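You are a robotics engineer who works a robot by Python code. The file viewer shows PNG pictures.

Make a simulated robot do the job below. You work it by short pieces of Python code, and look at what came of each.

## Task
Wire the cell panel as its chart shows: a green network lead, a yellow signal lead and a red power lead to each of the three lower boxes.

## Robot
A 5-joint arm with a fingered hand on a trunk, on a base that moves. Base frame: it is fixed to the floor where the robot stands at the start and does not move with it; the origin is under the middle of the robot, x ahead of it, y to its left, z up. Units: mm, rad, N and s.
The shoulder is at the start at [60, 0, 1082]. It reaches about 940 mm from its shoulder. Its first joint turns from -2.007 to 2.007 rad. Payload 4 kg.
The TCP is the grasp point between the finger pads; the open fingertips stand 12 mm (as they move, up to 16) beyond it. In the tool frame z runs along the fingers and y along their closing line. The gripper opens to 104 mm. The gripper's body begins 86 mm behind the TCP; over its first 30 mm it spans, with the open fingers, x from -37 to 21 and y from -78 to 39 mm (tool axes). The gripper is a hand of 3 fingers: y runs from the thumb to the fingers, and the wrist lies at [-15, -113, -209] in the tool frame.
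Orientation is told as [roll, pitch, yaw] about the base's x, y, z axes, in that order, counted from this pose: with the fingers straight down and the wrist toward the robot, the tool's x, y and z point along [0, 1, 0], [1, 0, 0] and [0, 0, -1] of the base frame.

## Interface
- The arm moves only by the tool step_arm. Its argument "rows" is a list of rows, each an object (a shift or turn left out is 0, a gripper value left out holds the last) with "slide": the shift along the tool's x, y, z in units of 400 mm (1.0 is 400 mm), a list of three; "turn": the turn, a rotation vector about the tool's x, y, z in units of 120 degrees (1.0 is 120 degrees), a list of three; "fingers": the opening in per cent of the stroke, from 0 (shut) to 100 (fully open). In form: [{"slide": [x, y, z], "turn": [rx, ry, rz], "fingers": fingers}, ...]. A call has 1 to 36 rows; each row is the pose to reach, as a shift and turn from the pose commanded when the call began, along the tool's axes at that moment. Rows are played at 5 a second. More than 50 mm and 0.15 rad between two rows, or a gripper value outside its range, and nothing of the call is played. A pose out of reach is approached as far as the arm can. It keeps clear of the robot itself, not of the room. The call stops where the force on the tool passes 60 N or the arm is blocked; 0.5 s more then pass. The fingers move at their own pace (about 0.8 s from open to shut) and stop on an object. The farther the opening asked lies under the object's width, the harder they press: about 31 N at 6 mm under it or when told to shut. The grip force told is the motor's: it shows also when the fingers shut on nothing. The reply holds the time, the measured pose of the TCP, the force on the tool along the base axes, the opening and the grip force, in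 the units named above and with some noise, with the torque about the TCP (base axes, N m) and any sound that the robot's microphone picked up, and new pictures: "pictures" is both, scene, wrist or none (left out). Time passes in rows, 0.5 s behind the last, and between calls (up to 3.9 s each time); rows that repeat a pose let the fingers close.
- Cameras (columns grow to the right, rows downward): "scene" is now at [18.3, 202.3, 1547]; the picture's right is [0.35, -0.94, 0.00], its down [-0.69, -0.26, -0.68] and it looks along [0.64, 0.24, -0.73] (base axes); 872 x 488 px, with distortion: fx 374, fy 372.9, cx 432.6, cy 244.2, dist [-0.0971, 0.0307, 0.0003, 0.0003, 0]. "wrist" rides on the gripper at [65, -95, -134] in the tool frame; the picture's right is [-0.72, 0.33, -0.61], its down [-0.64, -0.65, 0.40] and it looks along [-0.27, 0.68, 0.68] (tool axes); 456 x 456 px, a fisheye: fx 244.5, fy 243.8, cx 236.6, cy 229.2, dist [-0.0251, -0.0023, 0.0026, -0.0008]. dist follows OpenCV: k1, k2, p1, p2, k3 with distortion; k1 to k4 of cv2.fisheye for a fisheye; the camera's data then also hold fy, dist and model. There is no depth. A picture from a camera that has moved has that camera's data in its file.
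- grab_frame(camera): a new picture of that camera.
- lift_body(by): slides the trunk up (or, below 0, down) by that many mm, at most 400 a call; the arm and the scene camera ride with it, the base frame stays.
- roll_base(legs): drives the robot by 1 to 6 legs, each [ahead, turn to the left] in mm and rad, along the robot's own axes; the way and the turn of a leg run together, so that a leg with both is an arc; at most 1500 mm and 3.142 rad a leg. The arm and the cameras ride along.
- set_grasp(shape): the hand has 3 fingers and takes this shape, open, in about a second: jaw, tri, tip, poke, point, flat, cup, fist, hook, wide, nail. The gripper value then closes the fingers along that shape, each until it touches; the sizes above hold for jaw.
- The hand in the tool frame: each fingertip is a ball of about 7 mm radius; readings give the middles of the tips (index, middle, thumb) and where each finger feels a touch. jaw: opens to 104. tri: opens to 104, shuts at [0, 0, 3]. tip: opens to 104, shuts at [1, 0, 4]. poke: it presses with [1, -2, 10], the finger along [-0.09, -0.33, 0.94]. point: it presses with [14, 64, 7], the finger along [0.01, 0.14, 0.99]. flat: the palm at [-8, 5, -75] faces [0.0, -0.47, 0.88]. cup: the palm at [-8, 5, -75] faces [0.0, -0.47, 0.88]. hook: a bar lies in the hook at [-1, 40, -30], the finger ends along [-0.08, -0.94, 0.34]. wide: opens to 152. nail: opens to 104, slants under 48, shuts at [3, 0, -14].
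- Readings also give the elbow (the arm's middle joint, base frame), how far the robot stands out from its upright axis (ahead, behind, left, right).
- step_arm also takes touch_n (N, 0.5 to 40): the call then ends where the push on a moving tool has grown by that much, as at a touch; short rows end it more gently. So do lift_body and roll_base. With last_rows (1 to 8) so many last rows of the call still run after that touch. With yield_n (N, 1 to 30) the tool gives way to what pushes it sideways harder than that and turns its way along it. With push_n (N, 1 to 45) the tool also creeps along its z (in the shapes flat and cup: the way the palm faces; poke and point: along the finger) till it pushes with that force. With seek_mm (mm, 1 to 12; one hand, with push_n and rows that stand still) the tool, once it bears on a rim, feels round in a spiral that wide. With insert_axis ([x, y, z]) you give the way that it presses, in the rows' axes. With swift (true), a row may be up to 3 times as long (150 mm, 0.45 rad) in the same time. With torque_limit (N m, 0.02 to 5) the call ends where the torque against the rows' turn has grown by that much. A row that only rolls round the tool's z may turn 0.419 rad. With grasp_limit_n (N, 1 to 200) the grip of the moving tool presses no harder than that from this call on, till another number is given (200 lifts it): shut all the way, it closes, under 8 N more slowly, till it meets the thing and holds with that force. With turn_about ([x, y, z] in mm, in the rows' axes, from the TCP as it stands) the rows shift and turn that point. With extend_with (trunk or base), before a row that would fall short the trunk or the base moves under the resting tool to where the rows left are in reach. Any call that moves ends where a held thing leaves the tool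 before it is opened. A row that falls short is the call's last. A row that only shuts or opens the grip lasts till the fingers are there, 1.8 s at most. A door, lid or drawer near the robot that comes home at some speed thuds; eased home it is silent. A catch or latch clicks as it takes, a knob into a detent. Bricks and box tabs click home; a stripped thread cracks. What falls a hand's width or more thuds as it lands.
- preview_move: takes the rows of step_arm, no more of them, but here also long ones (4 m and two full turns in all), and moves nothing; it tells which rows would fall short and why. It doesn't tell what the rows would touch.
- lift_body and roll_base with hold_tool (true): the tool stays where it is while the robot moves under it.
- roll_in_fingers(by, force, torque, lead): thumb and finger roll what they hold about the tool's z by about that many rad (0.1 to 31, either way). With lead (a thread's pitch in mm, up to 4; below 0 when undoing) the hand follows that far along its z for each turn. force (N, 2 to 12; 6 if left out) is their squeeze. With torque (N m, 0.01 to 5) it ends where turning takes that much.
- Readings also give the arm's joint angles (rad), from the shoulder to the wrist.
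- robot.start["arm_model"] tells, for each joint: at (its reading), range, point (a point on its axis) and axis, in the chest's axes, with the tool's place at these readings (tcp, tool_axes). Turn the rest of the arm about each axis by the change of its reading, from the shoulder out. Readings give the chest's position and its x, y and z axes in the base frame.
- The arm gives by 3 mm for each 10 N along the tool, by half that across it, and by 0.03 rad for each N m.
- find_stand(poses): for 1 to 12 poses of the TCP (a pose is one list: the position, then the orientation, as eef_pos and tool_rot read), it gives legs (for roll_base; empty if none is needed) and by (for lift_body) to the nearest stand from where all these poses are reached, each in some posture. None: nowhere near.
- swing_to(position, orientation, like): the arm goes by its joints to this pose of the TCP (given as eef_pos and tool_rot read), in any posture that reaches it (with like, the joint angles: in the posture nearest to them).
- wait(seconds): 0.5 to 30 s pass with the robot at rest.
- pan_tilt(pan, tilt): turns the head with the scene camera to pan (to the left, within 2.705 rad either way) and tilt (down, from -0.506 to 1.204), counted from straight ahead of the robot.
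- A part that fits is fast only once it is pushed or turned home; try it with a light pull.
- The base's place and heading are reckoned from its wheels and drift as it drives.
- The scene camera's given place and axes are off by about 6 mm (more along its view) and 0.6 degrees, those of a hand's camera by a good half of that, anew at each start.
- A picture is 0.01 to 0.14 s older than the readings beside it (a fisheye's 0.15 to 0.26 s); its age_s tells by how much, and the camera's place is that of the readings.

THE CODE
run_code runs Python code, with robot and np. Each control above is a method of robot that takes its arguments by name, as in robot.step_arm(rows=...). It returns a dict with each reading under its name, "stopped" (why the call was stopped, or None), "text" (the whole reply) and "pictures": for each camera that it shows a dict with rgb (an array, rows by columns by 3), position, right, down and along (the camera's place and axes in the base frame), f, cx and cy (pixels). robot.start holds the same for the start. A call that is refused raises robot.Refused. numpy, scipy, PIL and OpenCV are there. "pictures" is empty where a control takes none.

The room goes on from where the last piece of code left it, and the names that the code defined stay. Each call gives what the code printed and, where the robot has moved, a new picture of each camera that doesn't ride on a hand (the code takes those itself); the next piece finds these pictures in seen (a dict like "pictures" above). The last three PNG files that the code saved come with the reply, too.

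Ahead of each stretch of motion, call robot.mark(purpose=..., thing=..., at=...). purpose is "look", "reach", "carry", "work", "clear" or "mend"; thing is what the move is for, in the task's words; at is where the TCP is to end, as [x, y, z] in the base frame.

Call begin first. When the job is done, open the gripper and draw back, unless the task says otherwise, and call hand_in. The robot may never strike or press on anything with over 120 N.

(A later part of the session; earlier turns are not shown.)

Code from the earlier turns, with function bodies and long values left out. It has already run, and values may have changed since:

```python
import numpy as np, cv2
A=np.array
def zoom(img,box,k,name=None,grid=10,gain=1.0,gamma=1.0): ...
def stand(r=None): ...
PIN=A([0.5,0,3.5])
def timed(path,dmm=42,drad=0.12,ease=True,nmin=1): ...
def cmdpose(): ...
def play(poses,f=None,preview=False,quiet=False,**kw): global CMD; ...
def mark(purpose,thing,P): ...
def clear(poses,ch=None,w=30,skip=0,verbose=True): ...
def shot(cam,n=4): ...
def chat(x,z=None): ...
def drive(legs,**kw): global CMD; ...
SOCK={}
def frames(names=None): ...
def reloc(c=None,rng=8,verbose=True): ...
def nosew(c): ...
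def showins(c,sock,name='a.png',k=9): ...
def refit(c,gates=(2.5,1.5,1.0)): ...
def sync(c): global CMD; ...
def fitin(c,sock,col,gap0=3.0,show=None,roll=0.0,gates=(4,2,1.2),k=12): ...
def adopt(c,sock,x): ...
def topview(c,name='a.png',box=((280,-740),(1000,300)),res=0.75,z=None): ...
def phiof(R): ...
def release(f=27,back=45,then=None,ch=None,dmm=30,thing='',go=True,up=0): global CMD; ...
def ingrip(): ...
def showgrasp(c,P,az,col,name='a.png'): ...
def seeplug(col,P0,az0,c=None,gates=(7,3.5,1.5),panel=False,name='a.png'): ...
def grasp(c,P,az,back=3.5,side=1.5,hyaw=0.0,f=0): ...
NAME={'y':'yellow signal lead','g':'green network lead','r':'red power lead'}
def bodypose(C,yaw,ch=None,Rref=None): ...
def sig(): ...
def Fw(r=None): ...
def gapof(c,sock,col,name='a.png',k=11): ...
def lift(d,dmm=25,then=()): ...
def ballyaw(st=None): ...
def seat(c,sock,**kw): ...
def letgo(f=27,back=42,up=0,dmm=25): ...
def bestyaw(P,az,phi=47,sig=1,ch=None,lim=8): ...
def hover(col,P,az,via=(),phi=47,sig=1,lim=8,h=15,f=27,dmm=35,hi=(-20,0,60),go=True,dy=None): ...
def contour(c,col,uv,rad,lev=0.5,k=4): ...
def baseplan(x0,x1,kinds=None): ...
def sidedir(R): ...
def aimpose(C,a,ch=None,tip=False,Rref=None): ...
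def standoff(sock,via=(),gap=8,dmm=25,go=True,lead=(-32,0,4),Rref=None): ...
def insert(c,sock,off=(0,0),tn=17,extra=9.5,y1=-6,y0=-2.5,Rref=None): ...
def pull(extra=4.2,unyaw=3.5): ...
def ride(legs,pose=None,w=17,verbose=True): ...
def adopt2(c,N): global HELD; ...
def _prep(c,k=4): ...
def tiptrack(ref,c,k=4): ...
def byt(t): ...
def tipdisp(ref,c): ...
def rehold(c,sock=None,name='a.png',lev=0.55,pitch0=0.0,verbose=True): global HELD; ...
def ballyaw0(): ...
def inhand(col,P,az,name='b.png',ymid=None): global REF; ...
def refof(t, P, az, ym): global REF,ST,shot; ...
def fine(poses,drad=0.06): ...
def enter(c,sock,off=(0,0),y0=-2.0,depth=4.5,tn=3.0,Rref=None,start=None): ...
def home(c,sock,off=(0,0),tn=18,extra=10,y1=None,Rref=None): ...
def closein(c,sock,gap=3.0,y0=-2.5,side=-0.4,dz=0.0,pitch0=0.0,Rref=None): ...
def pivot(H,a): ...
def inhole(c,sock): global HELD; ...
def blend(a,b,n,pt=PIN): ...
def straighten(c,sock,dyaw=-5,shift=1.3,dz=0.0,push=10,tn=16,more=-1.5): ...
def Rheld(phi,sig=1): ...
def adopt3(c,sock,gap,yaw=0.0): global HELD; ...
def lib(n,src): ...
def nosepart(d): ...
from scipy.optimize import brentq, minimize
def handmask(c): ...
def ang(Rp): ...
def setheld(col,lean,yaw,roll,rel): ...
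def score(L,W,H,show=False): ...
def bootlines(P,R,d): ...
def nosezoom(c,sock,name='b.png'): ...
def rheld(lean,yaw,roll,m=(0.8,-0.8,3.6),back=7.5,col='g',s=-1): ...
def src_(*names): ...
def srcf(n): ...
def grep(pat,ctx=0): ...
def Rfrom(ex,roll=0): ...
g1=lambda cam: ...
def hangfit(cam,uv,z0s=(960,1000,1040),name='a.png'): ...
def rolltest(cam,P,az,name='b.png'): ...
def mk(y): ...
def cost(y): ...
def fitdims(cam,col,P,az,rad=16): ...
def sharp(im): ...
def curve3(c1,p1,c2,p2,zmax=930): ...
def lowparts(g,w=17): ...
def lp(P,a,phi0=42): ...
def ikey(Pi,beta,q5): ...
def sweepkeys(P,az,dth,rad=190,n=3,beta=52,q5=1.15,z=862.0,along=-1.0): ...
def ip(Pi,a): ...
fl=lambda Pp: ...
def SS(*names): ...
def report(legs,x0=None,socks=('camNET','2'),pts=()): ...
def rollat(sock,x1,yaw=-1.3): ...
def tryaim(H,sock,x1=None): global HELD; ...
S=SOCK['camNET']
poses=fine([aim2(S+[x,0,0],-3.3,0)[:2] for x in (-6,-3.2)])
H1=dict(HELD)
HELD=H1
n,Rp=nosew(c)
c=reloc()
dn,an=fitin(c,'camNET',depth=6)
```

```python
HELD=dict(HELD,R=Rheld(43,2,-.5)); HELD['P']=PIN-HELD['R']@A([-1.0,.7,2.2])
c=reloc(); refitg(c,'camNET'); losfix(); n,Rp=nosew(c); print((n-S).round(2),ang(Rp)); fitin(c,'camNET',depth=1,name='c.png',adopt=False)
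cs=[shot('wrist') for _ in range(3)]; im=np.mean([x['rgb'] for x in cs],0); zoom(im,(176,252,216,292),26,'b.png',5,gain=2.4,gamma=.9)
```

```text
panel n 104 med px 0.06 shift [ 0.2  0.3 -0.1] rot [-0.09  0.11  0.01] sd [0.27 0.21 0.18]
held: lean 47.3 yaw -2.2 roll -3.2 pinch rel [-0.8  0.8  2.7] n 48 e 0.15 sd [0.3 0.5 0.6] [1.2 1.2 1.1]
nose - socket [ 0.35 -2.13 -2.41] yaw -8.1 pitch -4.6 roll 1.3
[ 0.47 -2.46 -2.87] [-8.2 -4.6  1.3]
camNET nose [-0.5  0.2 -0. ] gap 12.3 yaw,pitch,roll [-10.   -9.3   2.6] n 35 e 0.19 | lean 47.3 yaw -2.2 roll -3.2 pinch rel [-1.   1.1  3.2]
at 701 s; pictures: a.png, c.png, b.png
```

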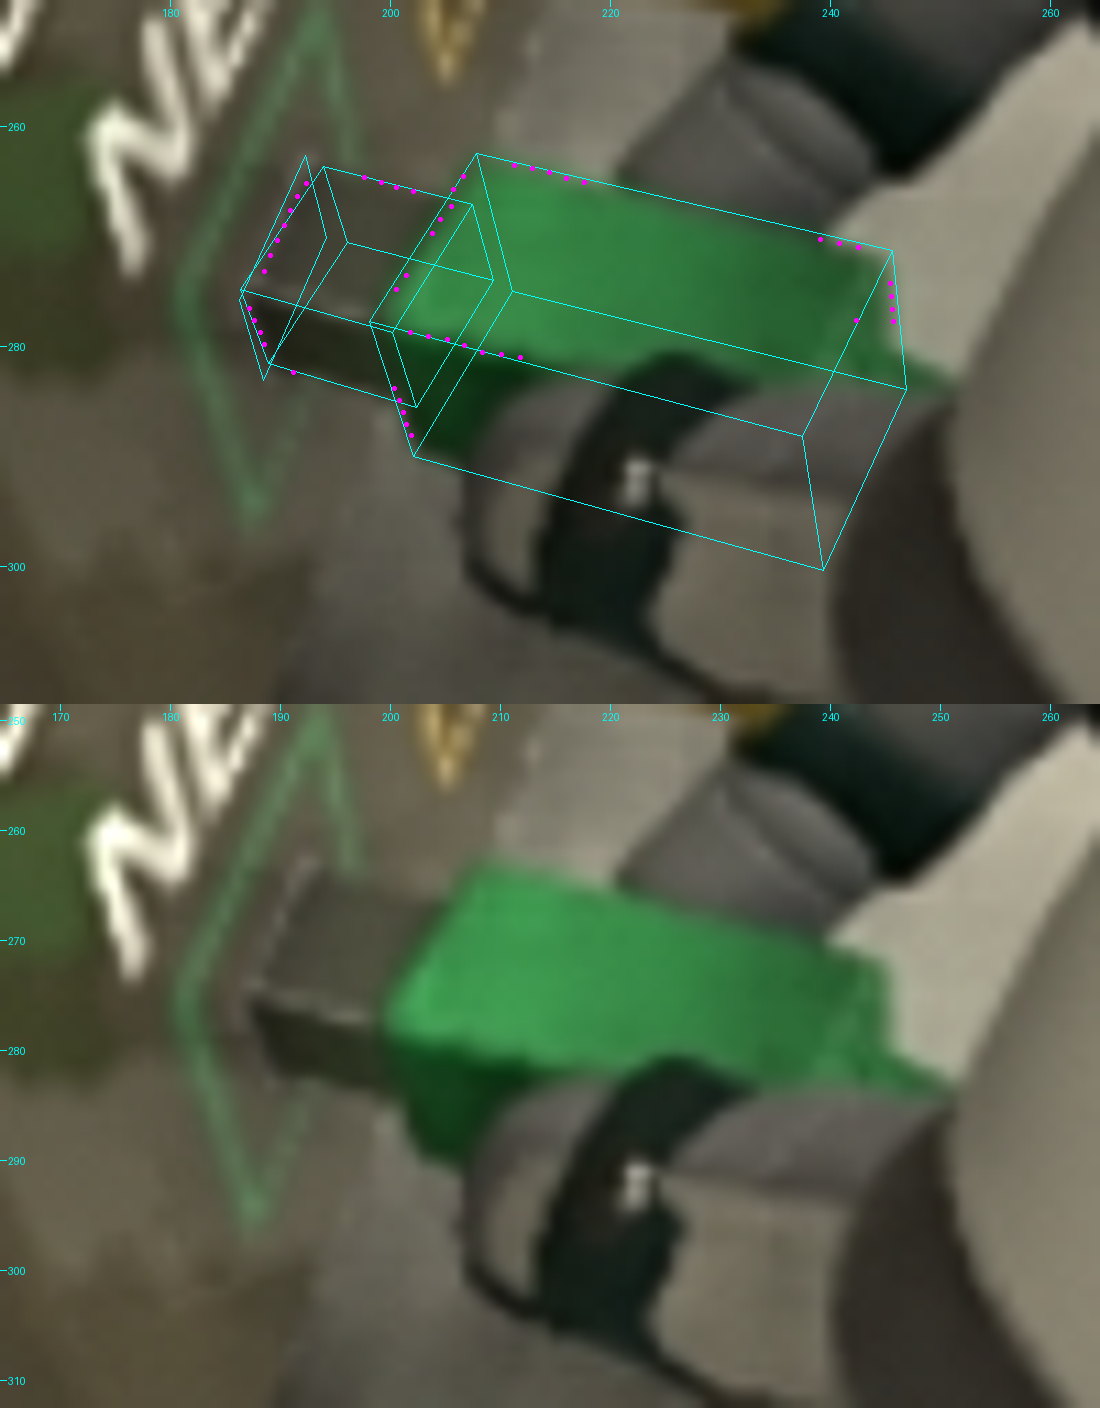

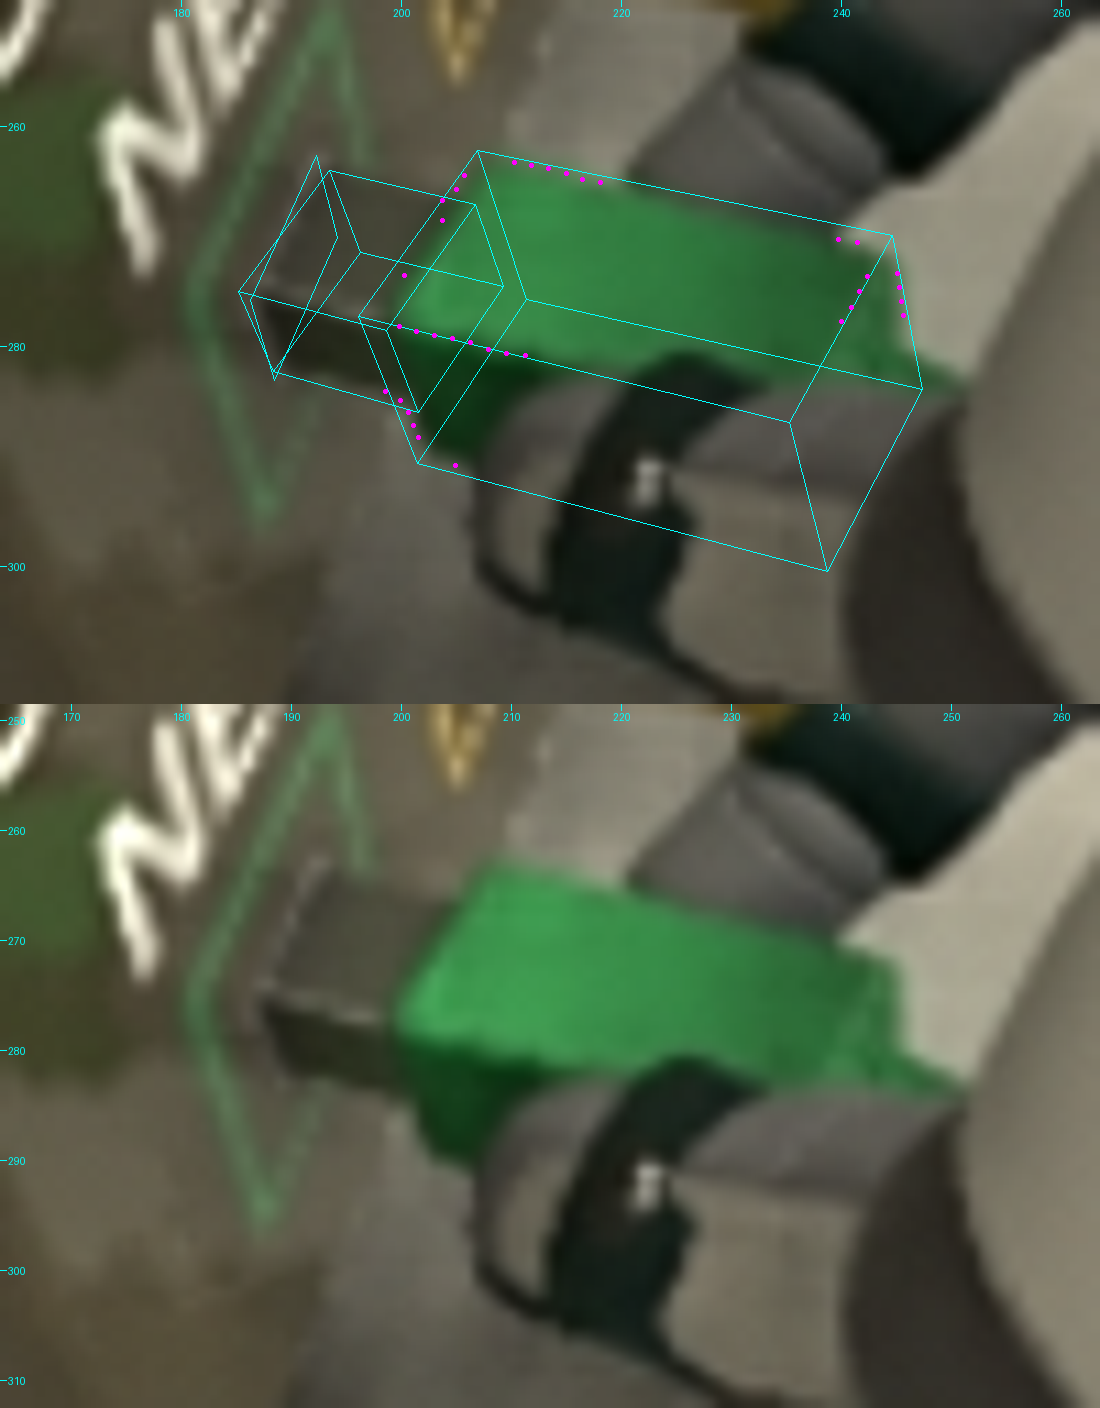

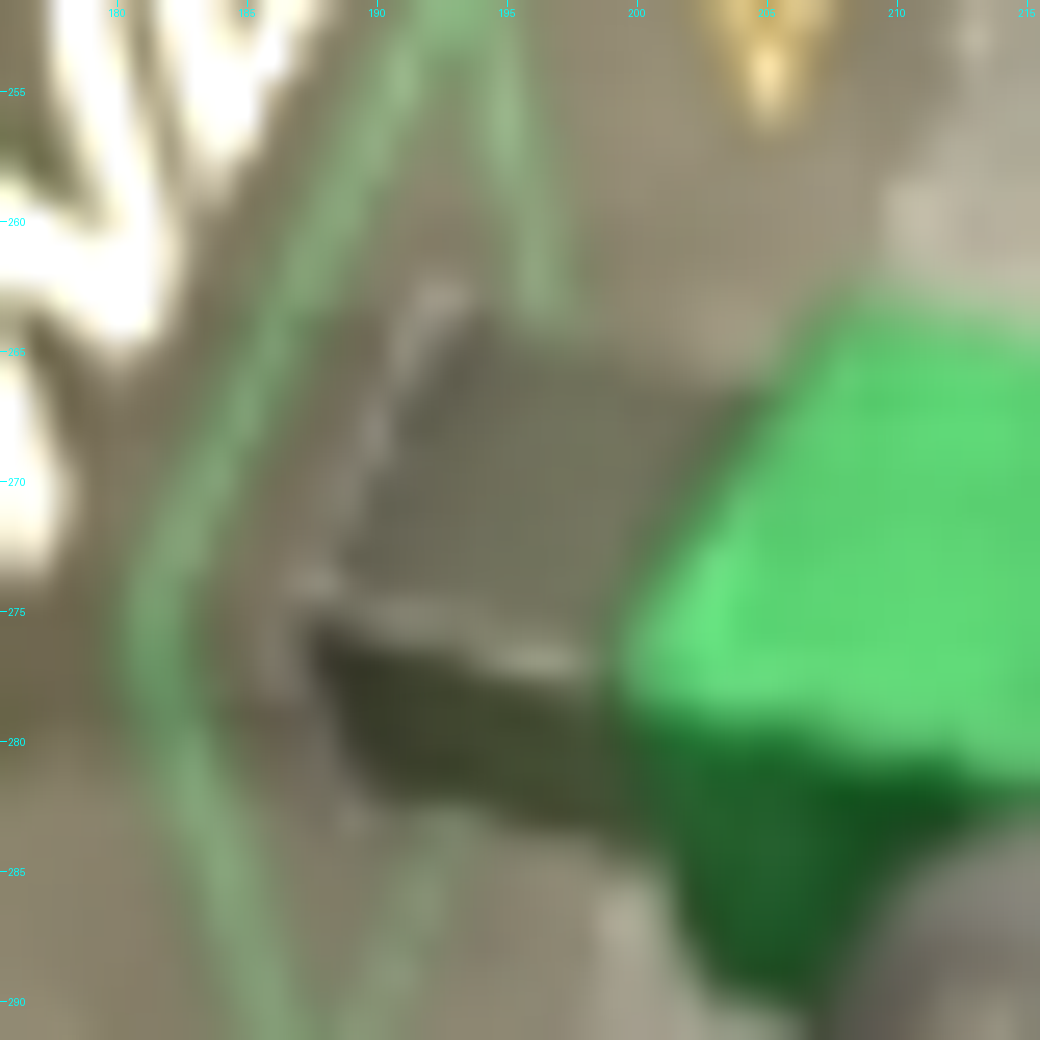

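```python
mark('mend',NAME['g'],S+[-60,4,8]); sync(c); p,R=cmdpose(); k=key5()
pa=timed(path5([(k[0]-5,k[1],k[2]+.3,k[3],k[4]),(k[0]-33,k[1]+10,k[2]+8,k[3],k[4])]),dmm=12); r=play(pa,f=0)
import time; c=reloc(); c=reloc(); refitg(c); losfix(); print(heldinfo())
```

```text
t 702.9 pinch [629.2   0.2 903.6] F [ 0.2 -0.1  0. ] M [0.01 0.04 0.  ] w 10.9 g 14.3 tips [[0.6, 12.3, 4.0], [-8.3, -2.2, -60.0], [2.2, -12.9, 3.8]] stop None
    touch: [[2.4, 8.1, 4.8], -, [0.0, -8.2, 3.0]]
    joints allow a turn about the tool's z of: [0.0, 0.0]
    stops so far: 1
    err to aim [-2.3  1.2 -0.9] [ 0.26 -0.1  -0.14]
panel n 138 med px 0.05 shift [ 1.1 -0.4 -1. ] rot [ 0.03  0.24 -0.04] sd [0.28 0.2  0.19]
panel n 138 med px 0.05 shift [ 0.5 -0.1  0.2] rot [0.03 0.24 0.01] sd [0.28 0.2  0.19]
held: lean 48.9 yaw -2.8 roll -5.1 pinch rel [-2.   1.5  3.1] n 58 e 0.11 sd [0.2 0.4 0.6] [1.1 0.9 1. ]
lean 48.9 yaw -2.8 roll -5.1 pinch rel [-1.6  0.9  2.3]
at 703 s; pictures: scene, a.png
```

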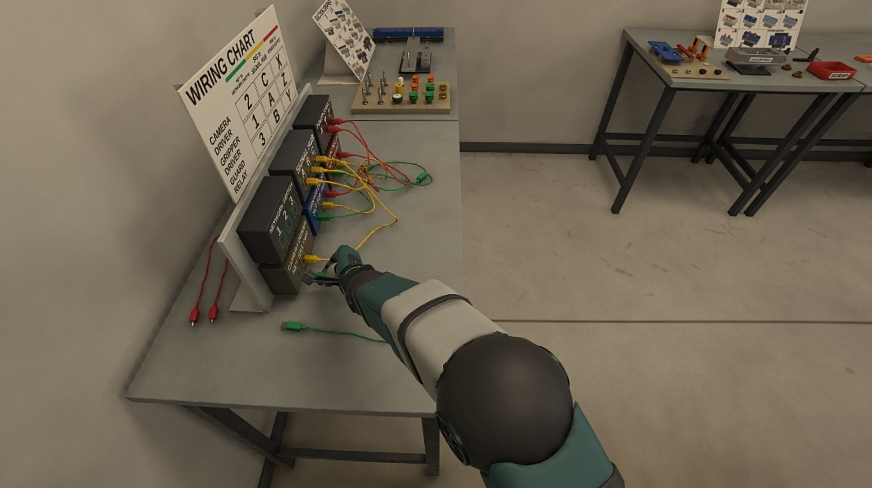

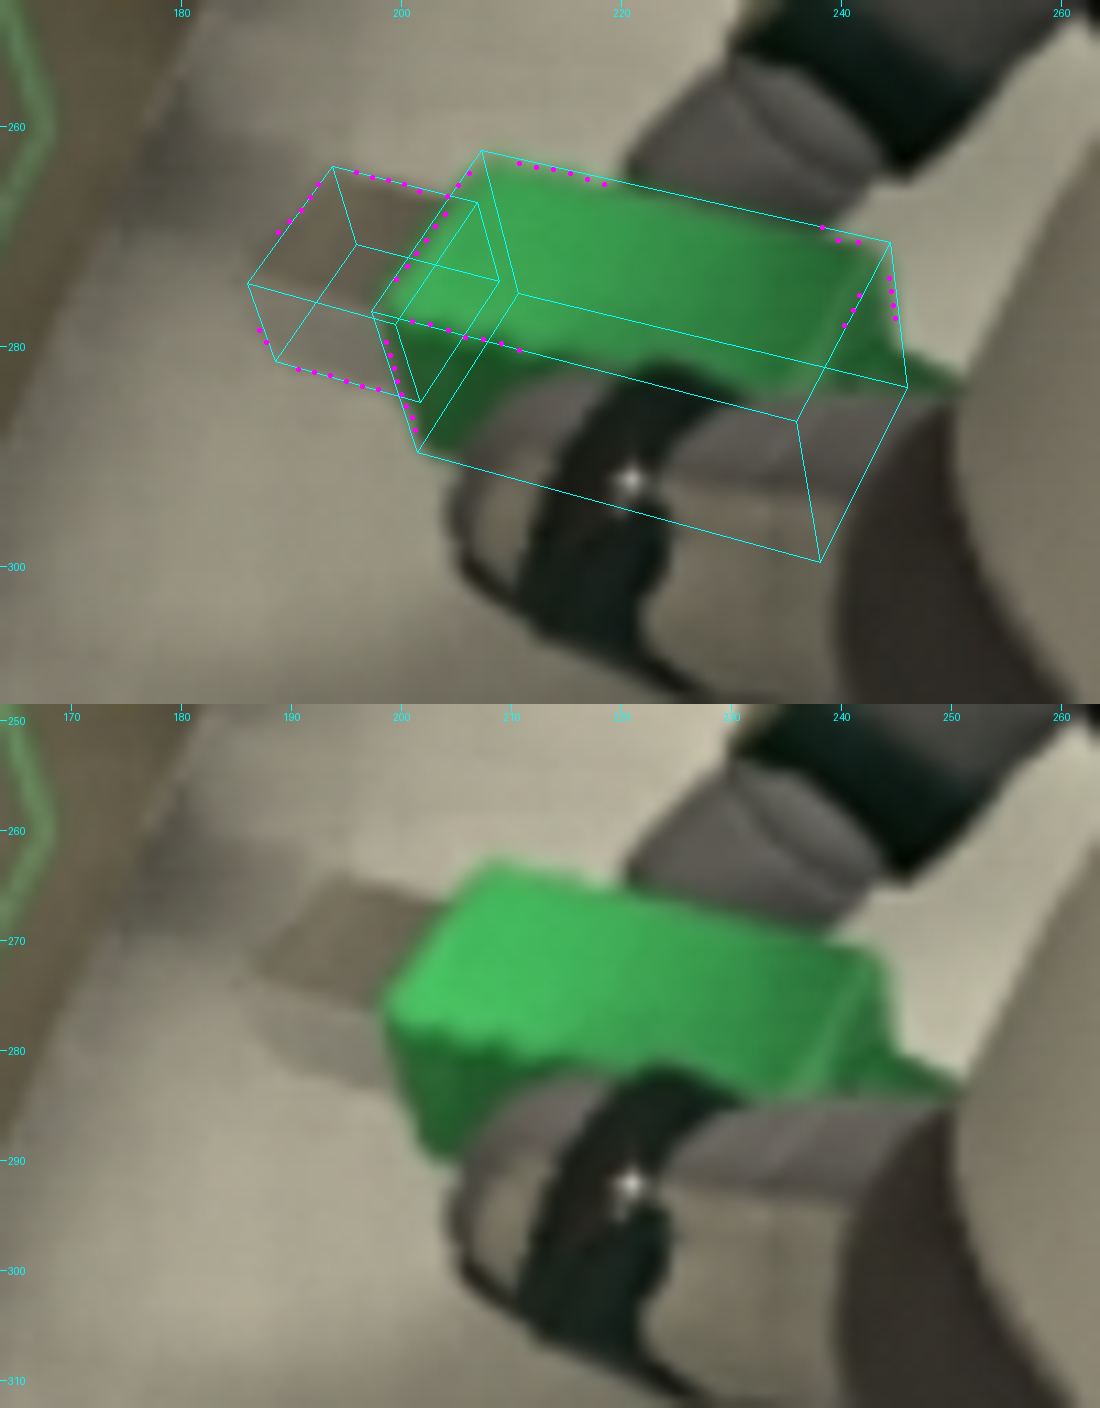

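```python
def ywf(sock,x1,roll=0,pitch=0):
    ch=chat(x1); f=lambda y:np.degrees(aim2(SOCK[sock],y,pitch,ch=ch)[2])-roll
    ys=np.arange(-18,8,1.0); v=[]
    for y in ys:
        try: v.append(f(y))
        except Exception: v.append(np.nan)
    v=A(v); i=np.nanargmin(np.abs(v)); return round(brentq(f,ys[i]-1,ys[i]+.6),1)
x0=stand(); p=cmdpose()[0]; d=p[:2]-x0[:2]; left=-d[0]*np.sin(x0[2])+d[1]*np.cos(x0[2]); print('left',left,'ahead',d[0]*np.cos(x0[2])+d[1]*np.sin(x0[2]))
print('now',ywf('camNET',x0))
for L in (80,110,140,170):
    for R_ in (left,left*1.3):
        legs=[[L,L/R_]]; x1=report(legs); print('    yaw at roll 0:',ywf('camNET',x1)); ride(legs)
```

```text
left 766.4156603255913 ahead 85.4423864633327
now -10.1
[[80.0, 0.1]] [158. 598.] -135 shoulder [115. 556.] {'legL': 102, 'barL': 117, 'edge': 376} lean [42.8, 39.4] az@44 []
    yaw at roll 0: -4.4
ride {'table': 45.9, 'boxes': 41.4} tool ends [635.  -8. 905.] stand [158. 598.] -135.4 {'legL': 102, 'barL': 117, 'edge': 376}
[[80.0, 0.08]] [157. 599.] -137 shoulder [113. 557.] {'legL': 103, 'barL': 118, 'edge': 377} lean [42.8, 39.4] az@44 []
    yaw at roll 0: -4.4
ride {'table': 45.9, 'boxes': 45.7} tool ends [620. -18. 905.] stand [157. 599.] -136.8 {'legL': 103, 'barL': 118, 'edge': 377}
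[[110.0, 0.14]] [137. 576.] -133 shoulder [ 96. 533.] {'legL': 95, 'barL': 111, 'edge': 367} lean [47.1, 43.0] az@44 []
    yaw at roll 0: -2.3
ride {'table': 45.9, 'boxes': 39.1} tool ends [638. -10. 905.] stand [137. 576.] -133.1 {'legL': 95, 'barL': 111, 'edge': 367}
[[110.0, 0.11]] [135. 578.] -135 shoulder [ 93. 535.] {'legL': 97, 'barL': 113, 'edge': 369} lean [47.1, 43.1] az@44 []
    yaw at roll 0: -2.3
ride {'table': 45.9, 'boxes': 45.7} tool ends [617. -25. 905.] stand [135. 578.] -135.0 {'legL': 97, 'barL': 113, 'edge': 369}
[[140.0, 0.18]] [117. 554.] -131 shoulder [ 77. 509.] {'legL': 90, 'barL': 107, 'edge': 359} lean [52.2, 47.2] az@44 []
    yaw at roll 0: -0.2
ride {'table': 45.9, 'boxes': 36.0} tool ends [640. -12. 905.] stand [117. 554.] -130.9 {'legL': 90, 'barL': 107, 'edge': 359}
[[140.0, 0.14]] [115. 556.] -133 shoulder [ 73. 512.] {'legL': 93, 'barL': 110, 'edge': 362} lean [52.2, 47.2] az@44 []
    yaw at roll 0: -0.2
ride {'table': 45.9, 'boxes': 45.7} tool ends [614. -32. 905.] stand [115. 556.] -133.3 {'legL': 93, 'barL': 110, 'edge': 362}
[[170.0, 0.22]] [ 97. 531.] -129 shoulder [ 60. 484.] {'legL': 85, 'barL': 103, 'edge': 353} lean [58.5, 52.0] az@44 []
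    yaw at roll 0: 1.9
ride {'table': 45.9, 'boxes': 32.9} tool ends [643. -14. 905.] stand [ 97. 531.] -128.6 {'legL': 85, 'barL': 103, 'edge': 353}
[[170.0, 0.17]] [ 94. 534.] -132 shoulder [ 54. 489.] {'legL': 89, 'barL': 107, 'edge': 357} lean [58.5, 52.1] az@44 []
    yaw at roll 0: 1.9
ride {'table': 45.9, 'boxes': 45.7} tool ends [611. -38. 905.] stand [ 94. 534.] -131.6 {'legL': 89, 'barL': 107, 'edge': 357}
at 703 s; pictures: none, as the robot has not moved
```

```python
r=drive([[112,.136]]); c=reloc(rng=25); c=reloc(); print(stand()); refitg(c,'camNET'); losfix(); print(heldinfo(),ywf('camNET',stand()))
```

```text
t 704.6 pinch [630.7 -15.9 903.1] F [ 0.   0.5 -0.6] M [-0.    0.03 -0.02] w 10.7 g 14.3 tips [[0.6, 12.3, 4.0], [-8.1, -1.6, -59.1], [0.6, -13.1, 3.2]] stop None
    touch: [[2.1, 8.2, 3.8], -, [1.3, -7.7, 3.2]]
    stops so far: 1
stand [135.429 576.411  -2.337] wanted [134.912 575.311  -2.331]
panel n 156 med px 0.05 shift [1.3 2.2 1.6] rot [-0.12  0.09  0.06] sd [0.25 0.17 0.17]
panel n 156 med px 0.06 shift [ 0.2  0.3 -0.1] rot [-0.12  0.09 -0.01] sd [0.25 0.17 0.17]
[136.119 577.938  -2.336]
held: lean 49.5 yaw -3.2 roll -5.9 pinch rel [-1.8  1.2  2.6] n 63 e 0.13 sd [0.3 0.5 0.6] [1.  0.9 1.1]
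nose - socket [-32.11  -3.37   4.13] yaw -3.1 pitch -7.0 roll 4.1
lean 49.5 yaw -3.2 roll -5.9 pinch rel [-1.6  0.8  2.2] -2.8
at 705 s; pictures: scene, a.png
```

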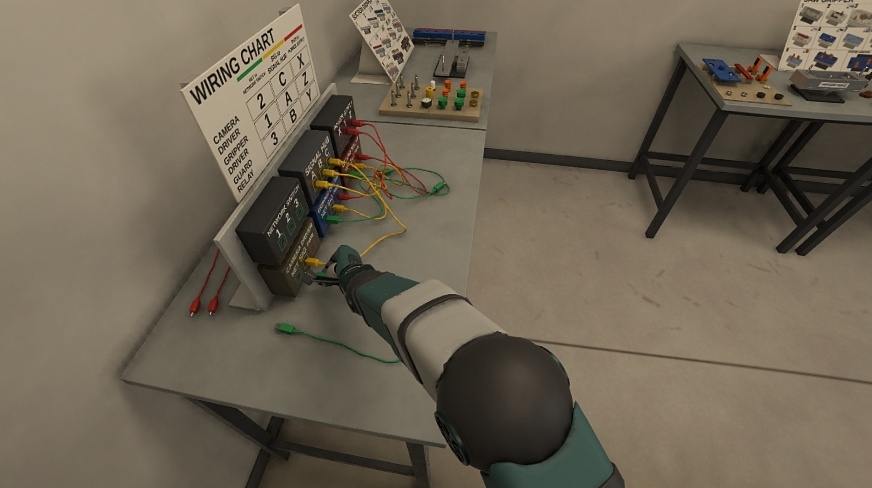

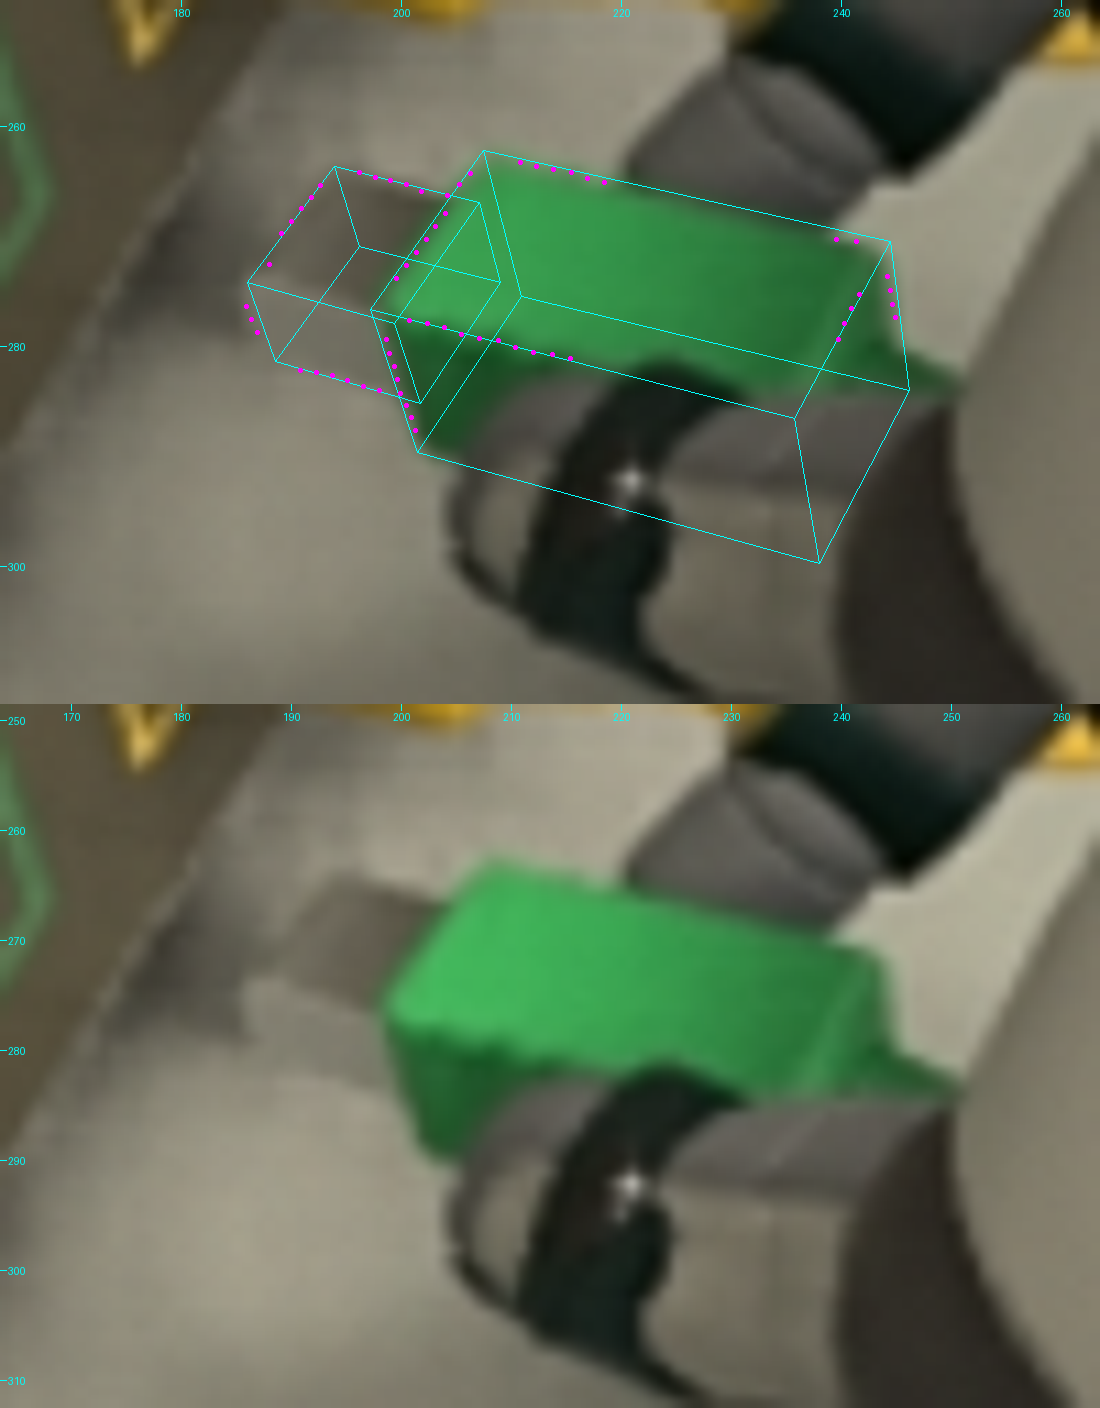

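```python
fixg(c,49.2,-3,-5.5); sync(c); g1=aim2(S+[-16,0,1],-2.5,0); g2=aim2(S+[-4,0,0],-2.5,0); print(np.degrees(g2[2]))
pa=timed(path5([key5(g1[:2]),key5(g2[:2])]),dmm=9,drad=.06); clear(pa,w=17); mark('work',NAME['g'],pa[-1][0]); r=play(pa+pa[-1:],touch_n=4)
c=reloc(); c=reloc(); H1=dict(HELD); refitg(c,'camNET'); HELD=H1; fixg(c,49.2,-3,-5.5,'camNET')
```

```text
lean 49.2 yaw -3.0 roll -5.5 pinch rel [-1.5  0.8  2.2] n 63 e 0.131
-0.8662286302759618
clear {'table': (37.3, 5, 1), 'boxes': (20.7, 6, 0)} qmargin 0.44 reach 0.831
t 706.6 pinch [660.1 -11.5 897. ] F [ 0.5  0.3 -0.6] M [ 0.    0.   -0.01] w 10.6 g 14.2 tips [[0.6, 12.3, 4.0], [-8.1, -1.6, -59.1], [0.6, -13.1, 3.2]] stop None
    touch: [[0.8, 8.1, 3.7], -, [0.7, -8.1, 2.7]]
    joints allow a turn about the tool's z of: [0.0, 0.0]
    stops so far: 1
    err to aim [ 1.3 -0.1  0.9] [-0.05 -0.29 -0.11]
panel n 150 med px 0.06 shift [-2.2  1.3 -1. ] rot [-0.55  0.04  0.08] sd [0.25 0.15 0.17]
panel n 151 med px 0.06 shift [ 0.1  1.2 -1. ] rot [-0.55  0.04 -0.  ] sd [0.24 0.15 0.17]
held: lean 49.3 yaw -3.1 roll -3.8 pinch rel [-1.3  0.6  2.8] n 54 e 0.15 sd [0.4 0.5 0.5] [1.1 1.  1.1]
nose - socket [-5.87  0.23 -1.16] yaw -2.5 pitch 0.1 roll -3.1
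lean 49.2 yaw -3.0 roll -5.5 pinch rel [-1.5  0.9  3.2] n 53 e 0.153
nose [-5.64  0.01 -1.57] [-2.4  0.2 -1.4]
at 707 s; pictures: scene, a.png
```

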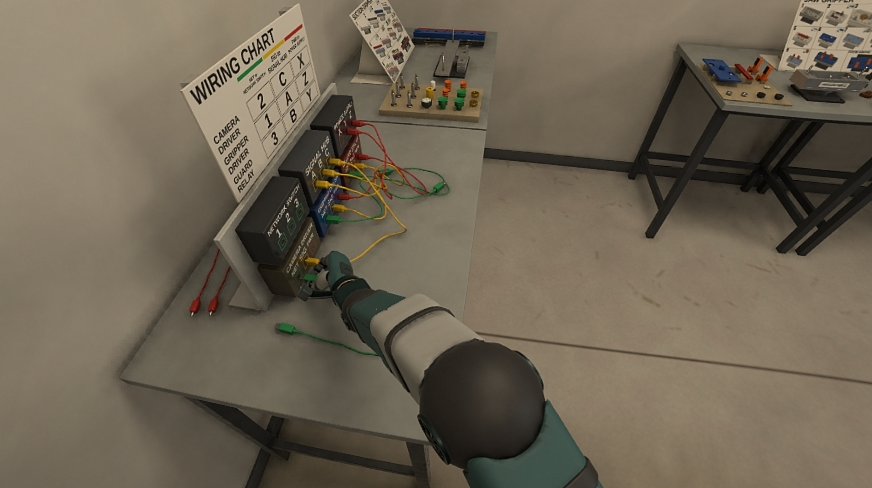

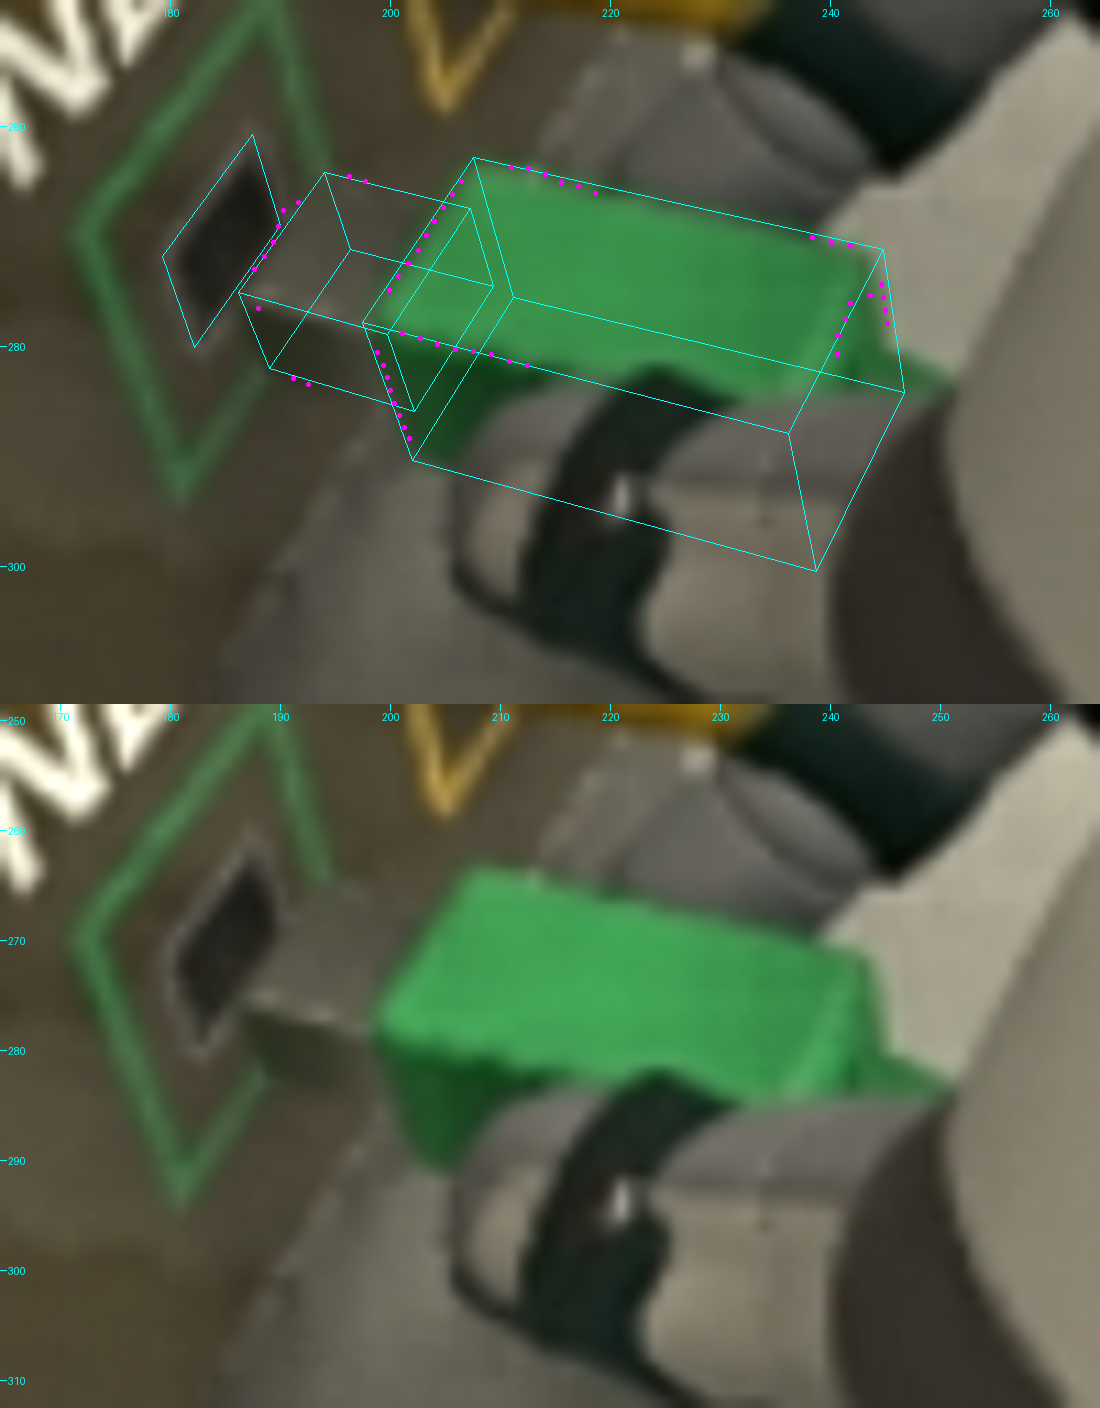

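```python
fixg(c,49.2,-3,-4.6,'camNET'); print(np.degrees(aim2(S,-2.9,0)[2]))
r=enterg(c,'camNET',yaw=-2.9,off=(0.2,0.3),depth=5.0,tn=3.5,first=[-4.2,-2.6]); c=reloc(); c=reloc(verbose=False); H1=dict(HELD); refitg(c,'camNET',name='b.png'); HELD=H1; dn,an=fitin(c,'camNET',adopt=False)
```

```text
lean 49.2 yaw -3.0 roll -4.6 pinch rel [-1.5  0.9  3.2] n 53 e 0.140
nose [-5.64  0.02 -1.51] [-2.4  0.2 -2.3]
0.3020245934600607
t 708.2 pinch [661.3 -10.  900.3] F [-1.6  0.4 -0.2] M [ 0.02 -0.04 -0.01] w 11.1 g 23.4 tips [[0.8, 10.9, 5.0], [-8.1, -1.6, -59.1], [-0.2, -12.8, 3.2]] stop stopped in row 6: the force on the tool changed by as much as was asked; the commanded pose now lies on the row's line, as far along as the tool got
    touch: [[1.6, 8.3, 4.2], -, [0.0, -7.8, 2.0]]
    joints allow a turn about the tool's z of: [0.0, 0.0]
    stops so far: 1
    stopped in row 6: the force on the tool changed by as much as was asked; the commanded pose now lies on the row's line, as far along as the tool got
    err to aim [-6.6  1.1  2.9] [ 0.08 -0.09 -0.33]
panel n 139 med px 0.04 shift [ 2.3 -0.1 -0.9] rot [0.08 0.25 0.02] sd [0.25 0.16 0.16]
held: lean 49.2 yaw -1.9 roll -2.4 pinch rel [-0.6  1.1  3.6] n 43 e 0.18 sd [0.3 0.5 0.6] [1.3 1.7 1.5]
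nose - socket [-0.63  0.6   0.21] yaw -2.2 pitch -0.3 roll -1.1
camNET nose [-0.5  0.1 -0.1] gap 12.3 yaw,pitch,roll [-3.1 -0.8 -1.4] n 37 e 0.15 | lean 49.2 yaw -3.0 roll -4.6 pinch rel [-1.5  0.9  3.2]
at 708 s; pictures: scene, b.png, a.png
```

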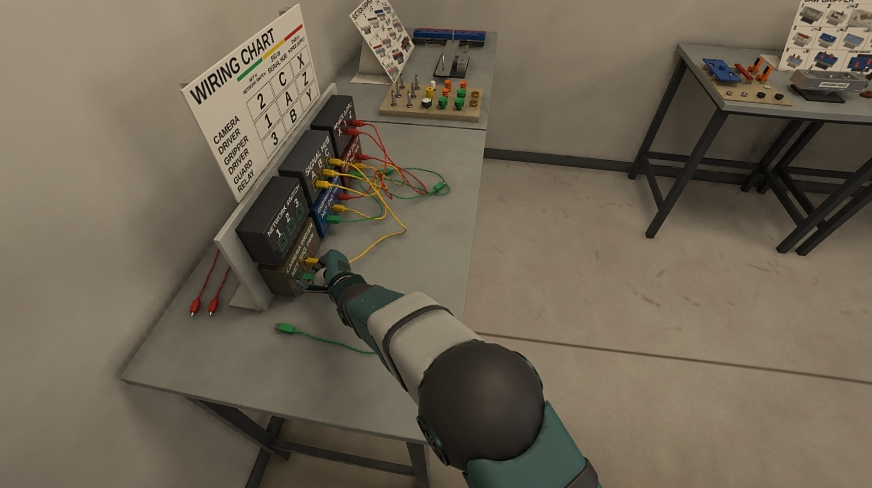

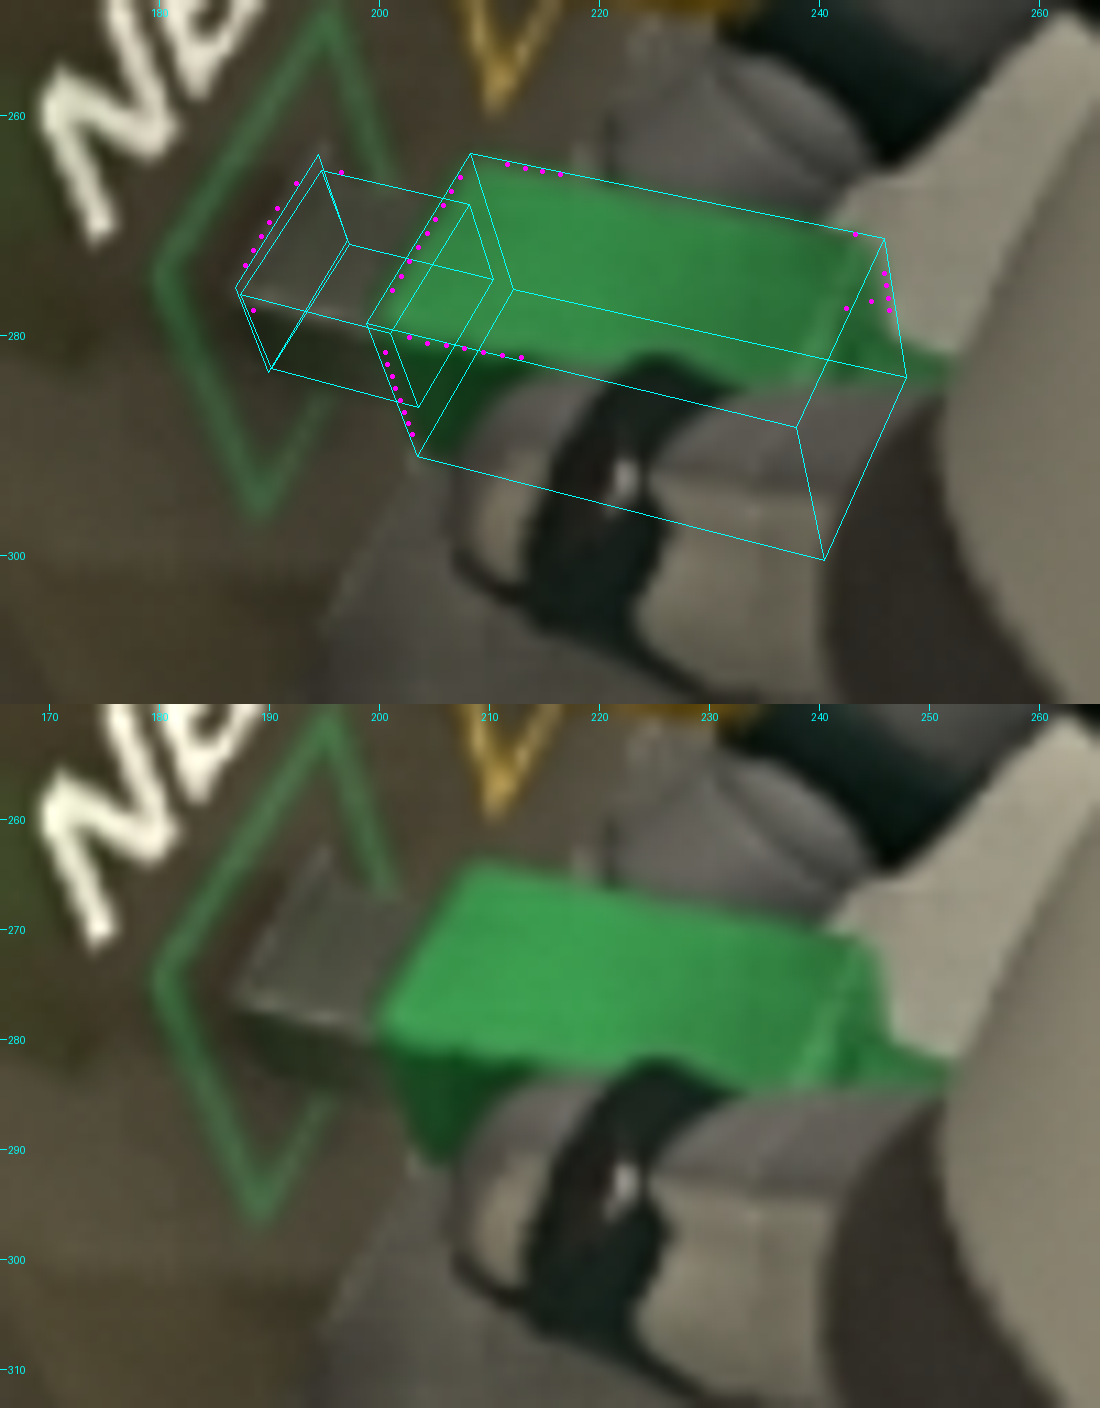

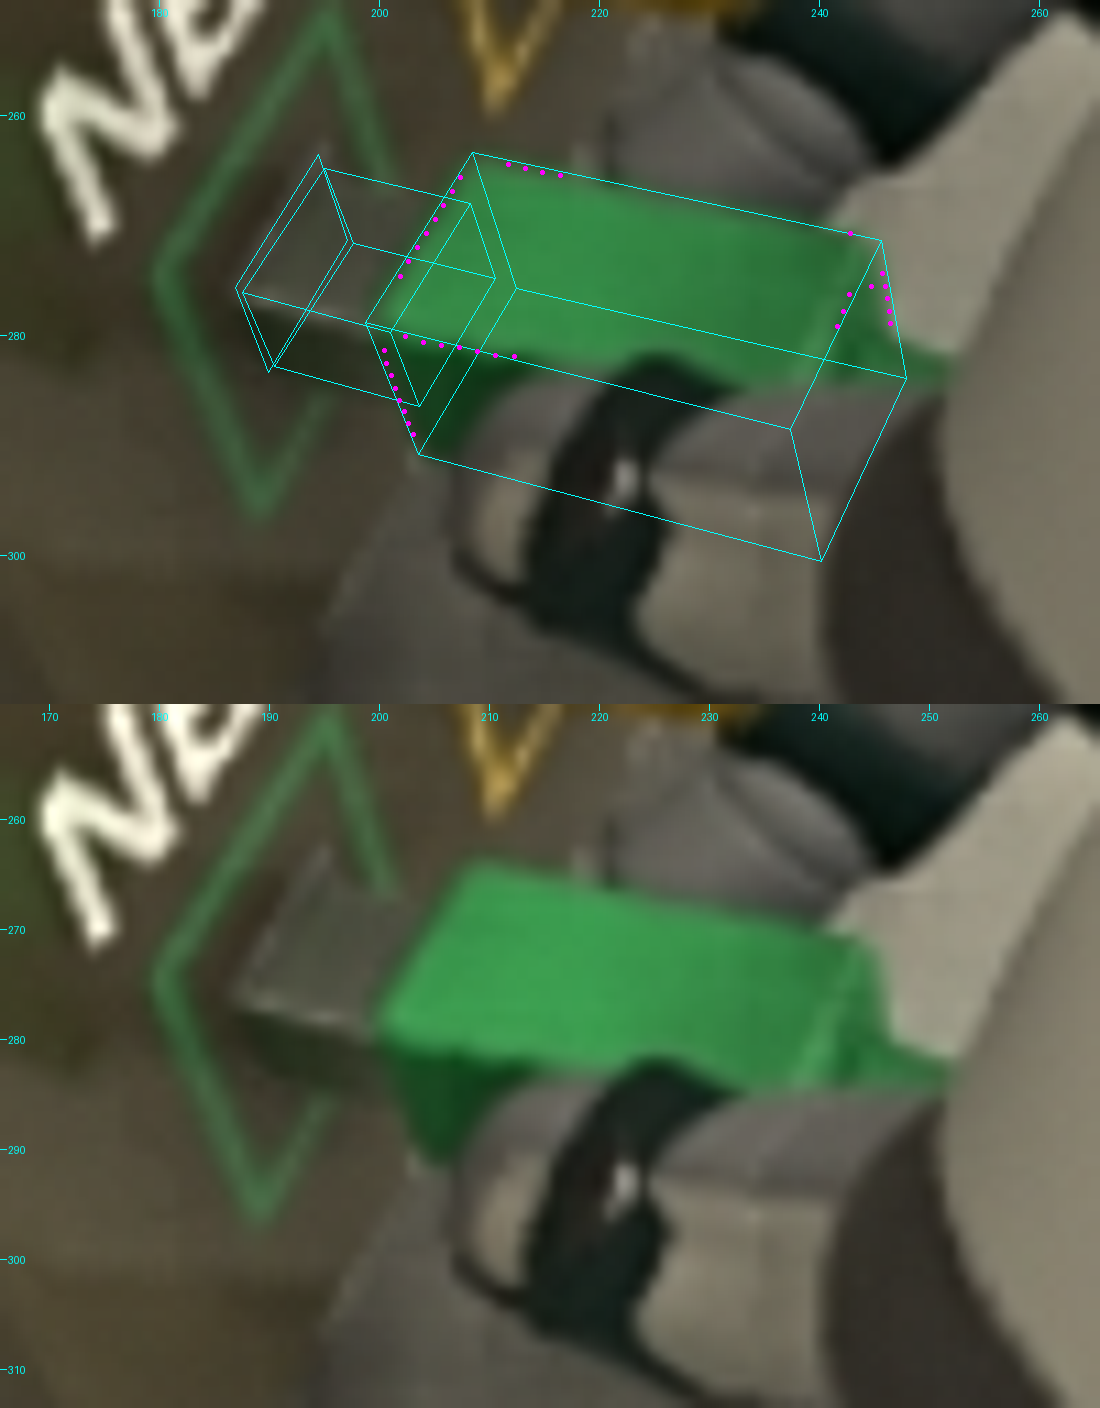

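```python
snap=nudge(c,[(-.9,-.5,-.3,0),(-.5,-1.1,-.6,0),(.8,-1.1,-.6,0),(2.0,-1.1,-.6,0),(3.3,-1.0,-.5,0),(4.6,-.9,-.5,0),(5.8,-.8,-.5,0)],tn=4.0,hold=1)
c=reloc(); c=reloc(verbose=False); H1=dict(HELD); refitg(c,'camNET',name='b.png'); dn,an=fitin(c,'camNET',adopt=False)
```

```text
hand turns [ 0.1 -0.1  0.3]
t 709.7 pinch [663.8 -12.5 898.1] F [-3.6  0.9  0.2] M [ 0.02 -0.03  0.03] w 10.5 g 23.4 tips [[0.8, 10.9, 5.0], [-8.1, -1.6, -59.1], [-1.0, -12.9, 2.3]] stop stopped in row 5: the force on the tool changed by as much as was asked; the commanded pose now lies on the row's line, as far along as the tool got
    touch: [[0.7, 8.4, 4.3], -, [-1.5, -7.6, 2.8]]
    joints allow a turn about the tool's z of: [0.0, 0.0]
    stops so far: 1
    stopped in row 5: the force on the tool changed by as much as was asked; the commanded pose now lies on the row's line, as far along as the tool got
    err to aim [-5.1 -0.9  0.8] [-0.29 -0.24 -0.27]
panel n 145 med px 0.05 shift [0.3 0.1 0.4] rot [ 0.03  0.26 -0.02] sd [0.24 0.15 0.15]
held: lean 53.7 yaw 1.5 roll 0.1 pinch rel [-0.1  0.7  3.5] n 42 e 0.14 sd [0.4 0.5 0.5] [1.2 1.  1.5]
nose - socket [-0.25  0.14 -1.47] yaw 1.0 pitch -5.0 roll -3.6
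camNET nose [-0.3  0.1 -0.2] gap 12.1 yaw,pitch,roll [ 0.3 -2.6 -5.3] n 33 e 0.15 | lean 53.7 yaw 1.5 roll 0.1 pinch rel [-0.1  0.7  3.5]
at 710 s; pictures: scene, b.png, a.png
```

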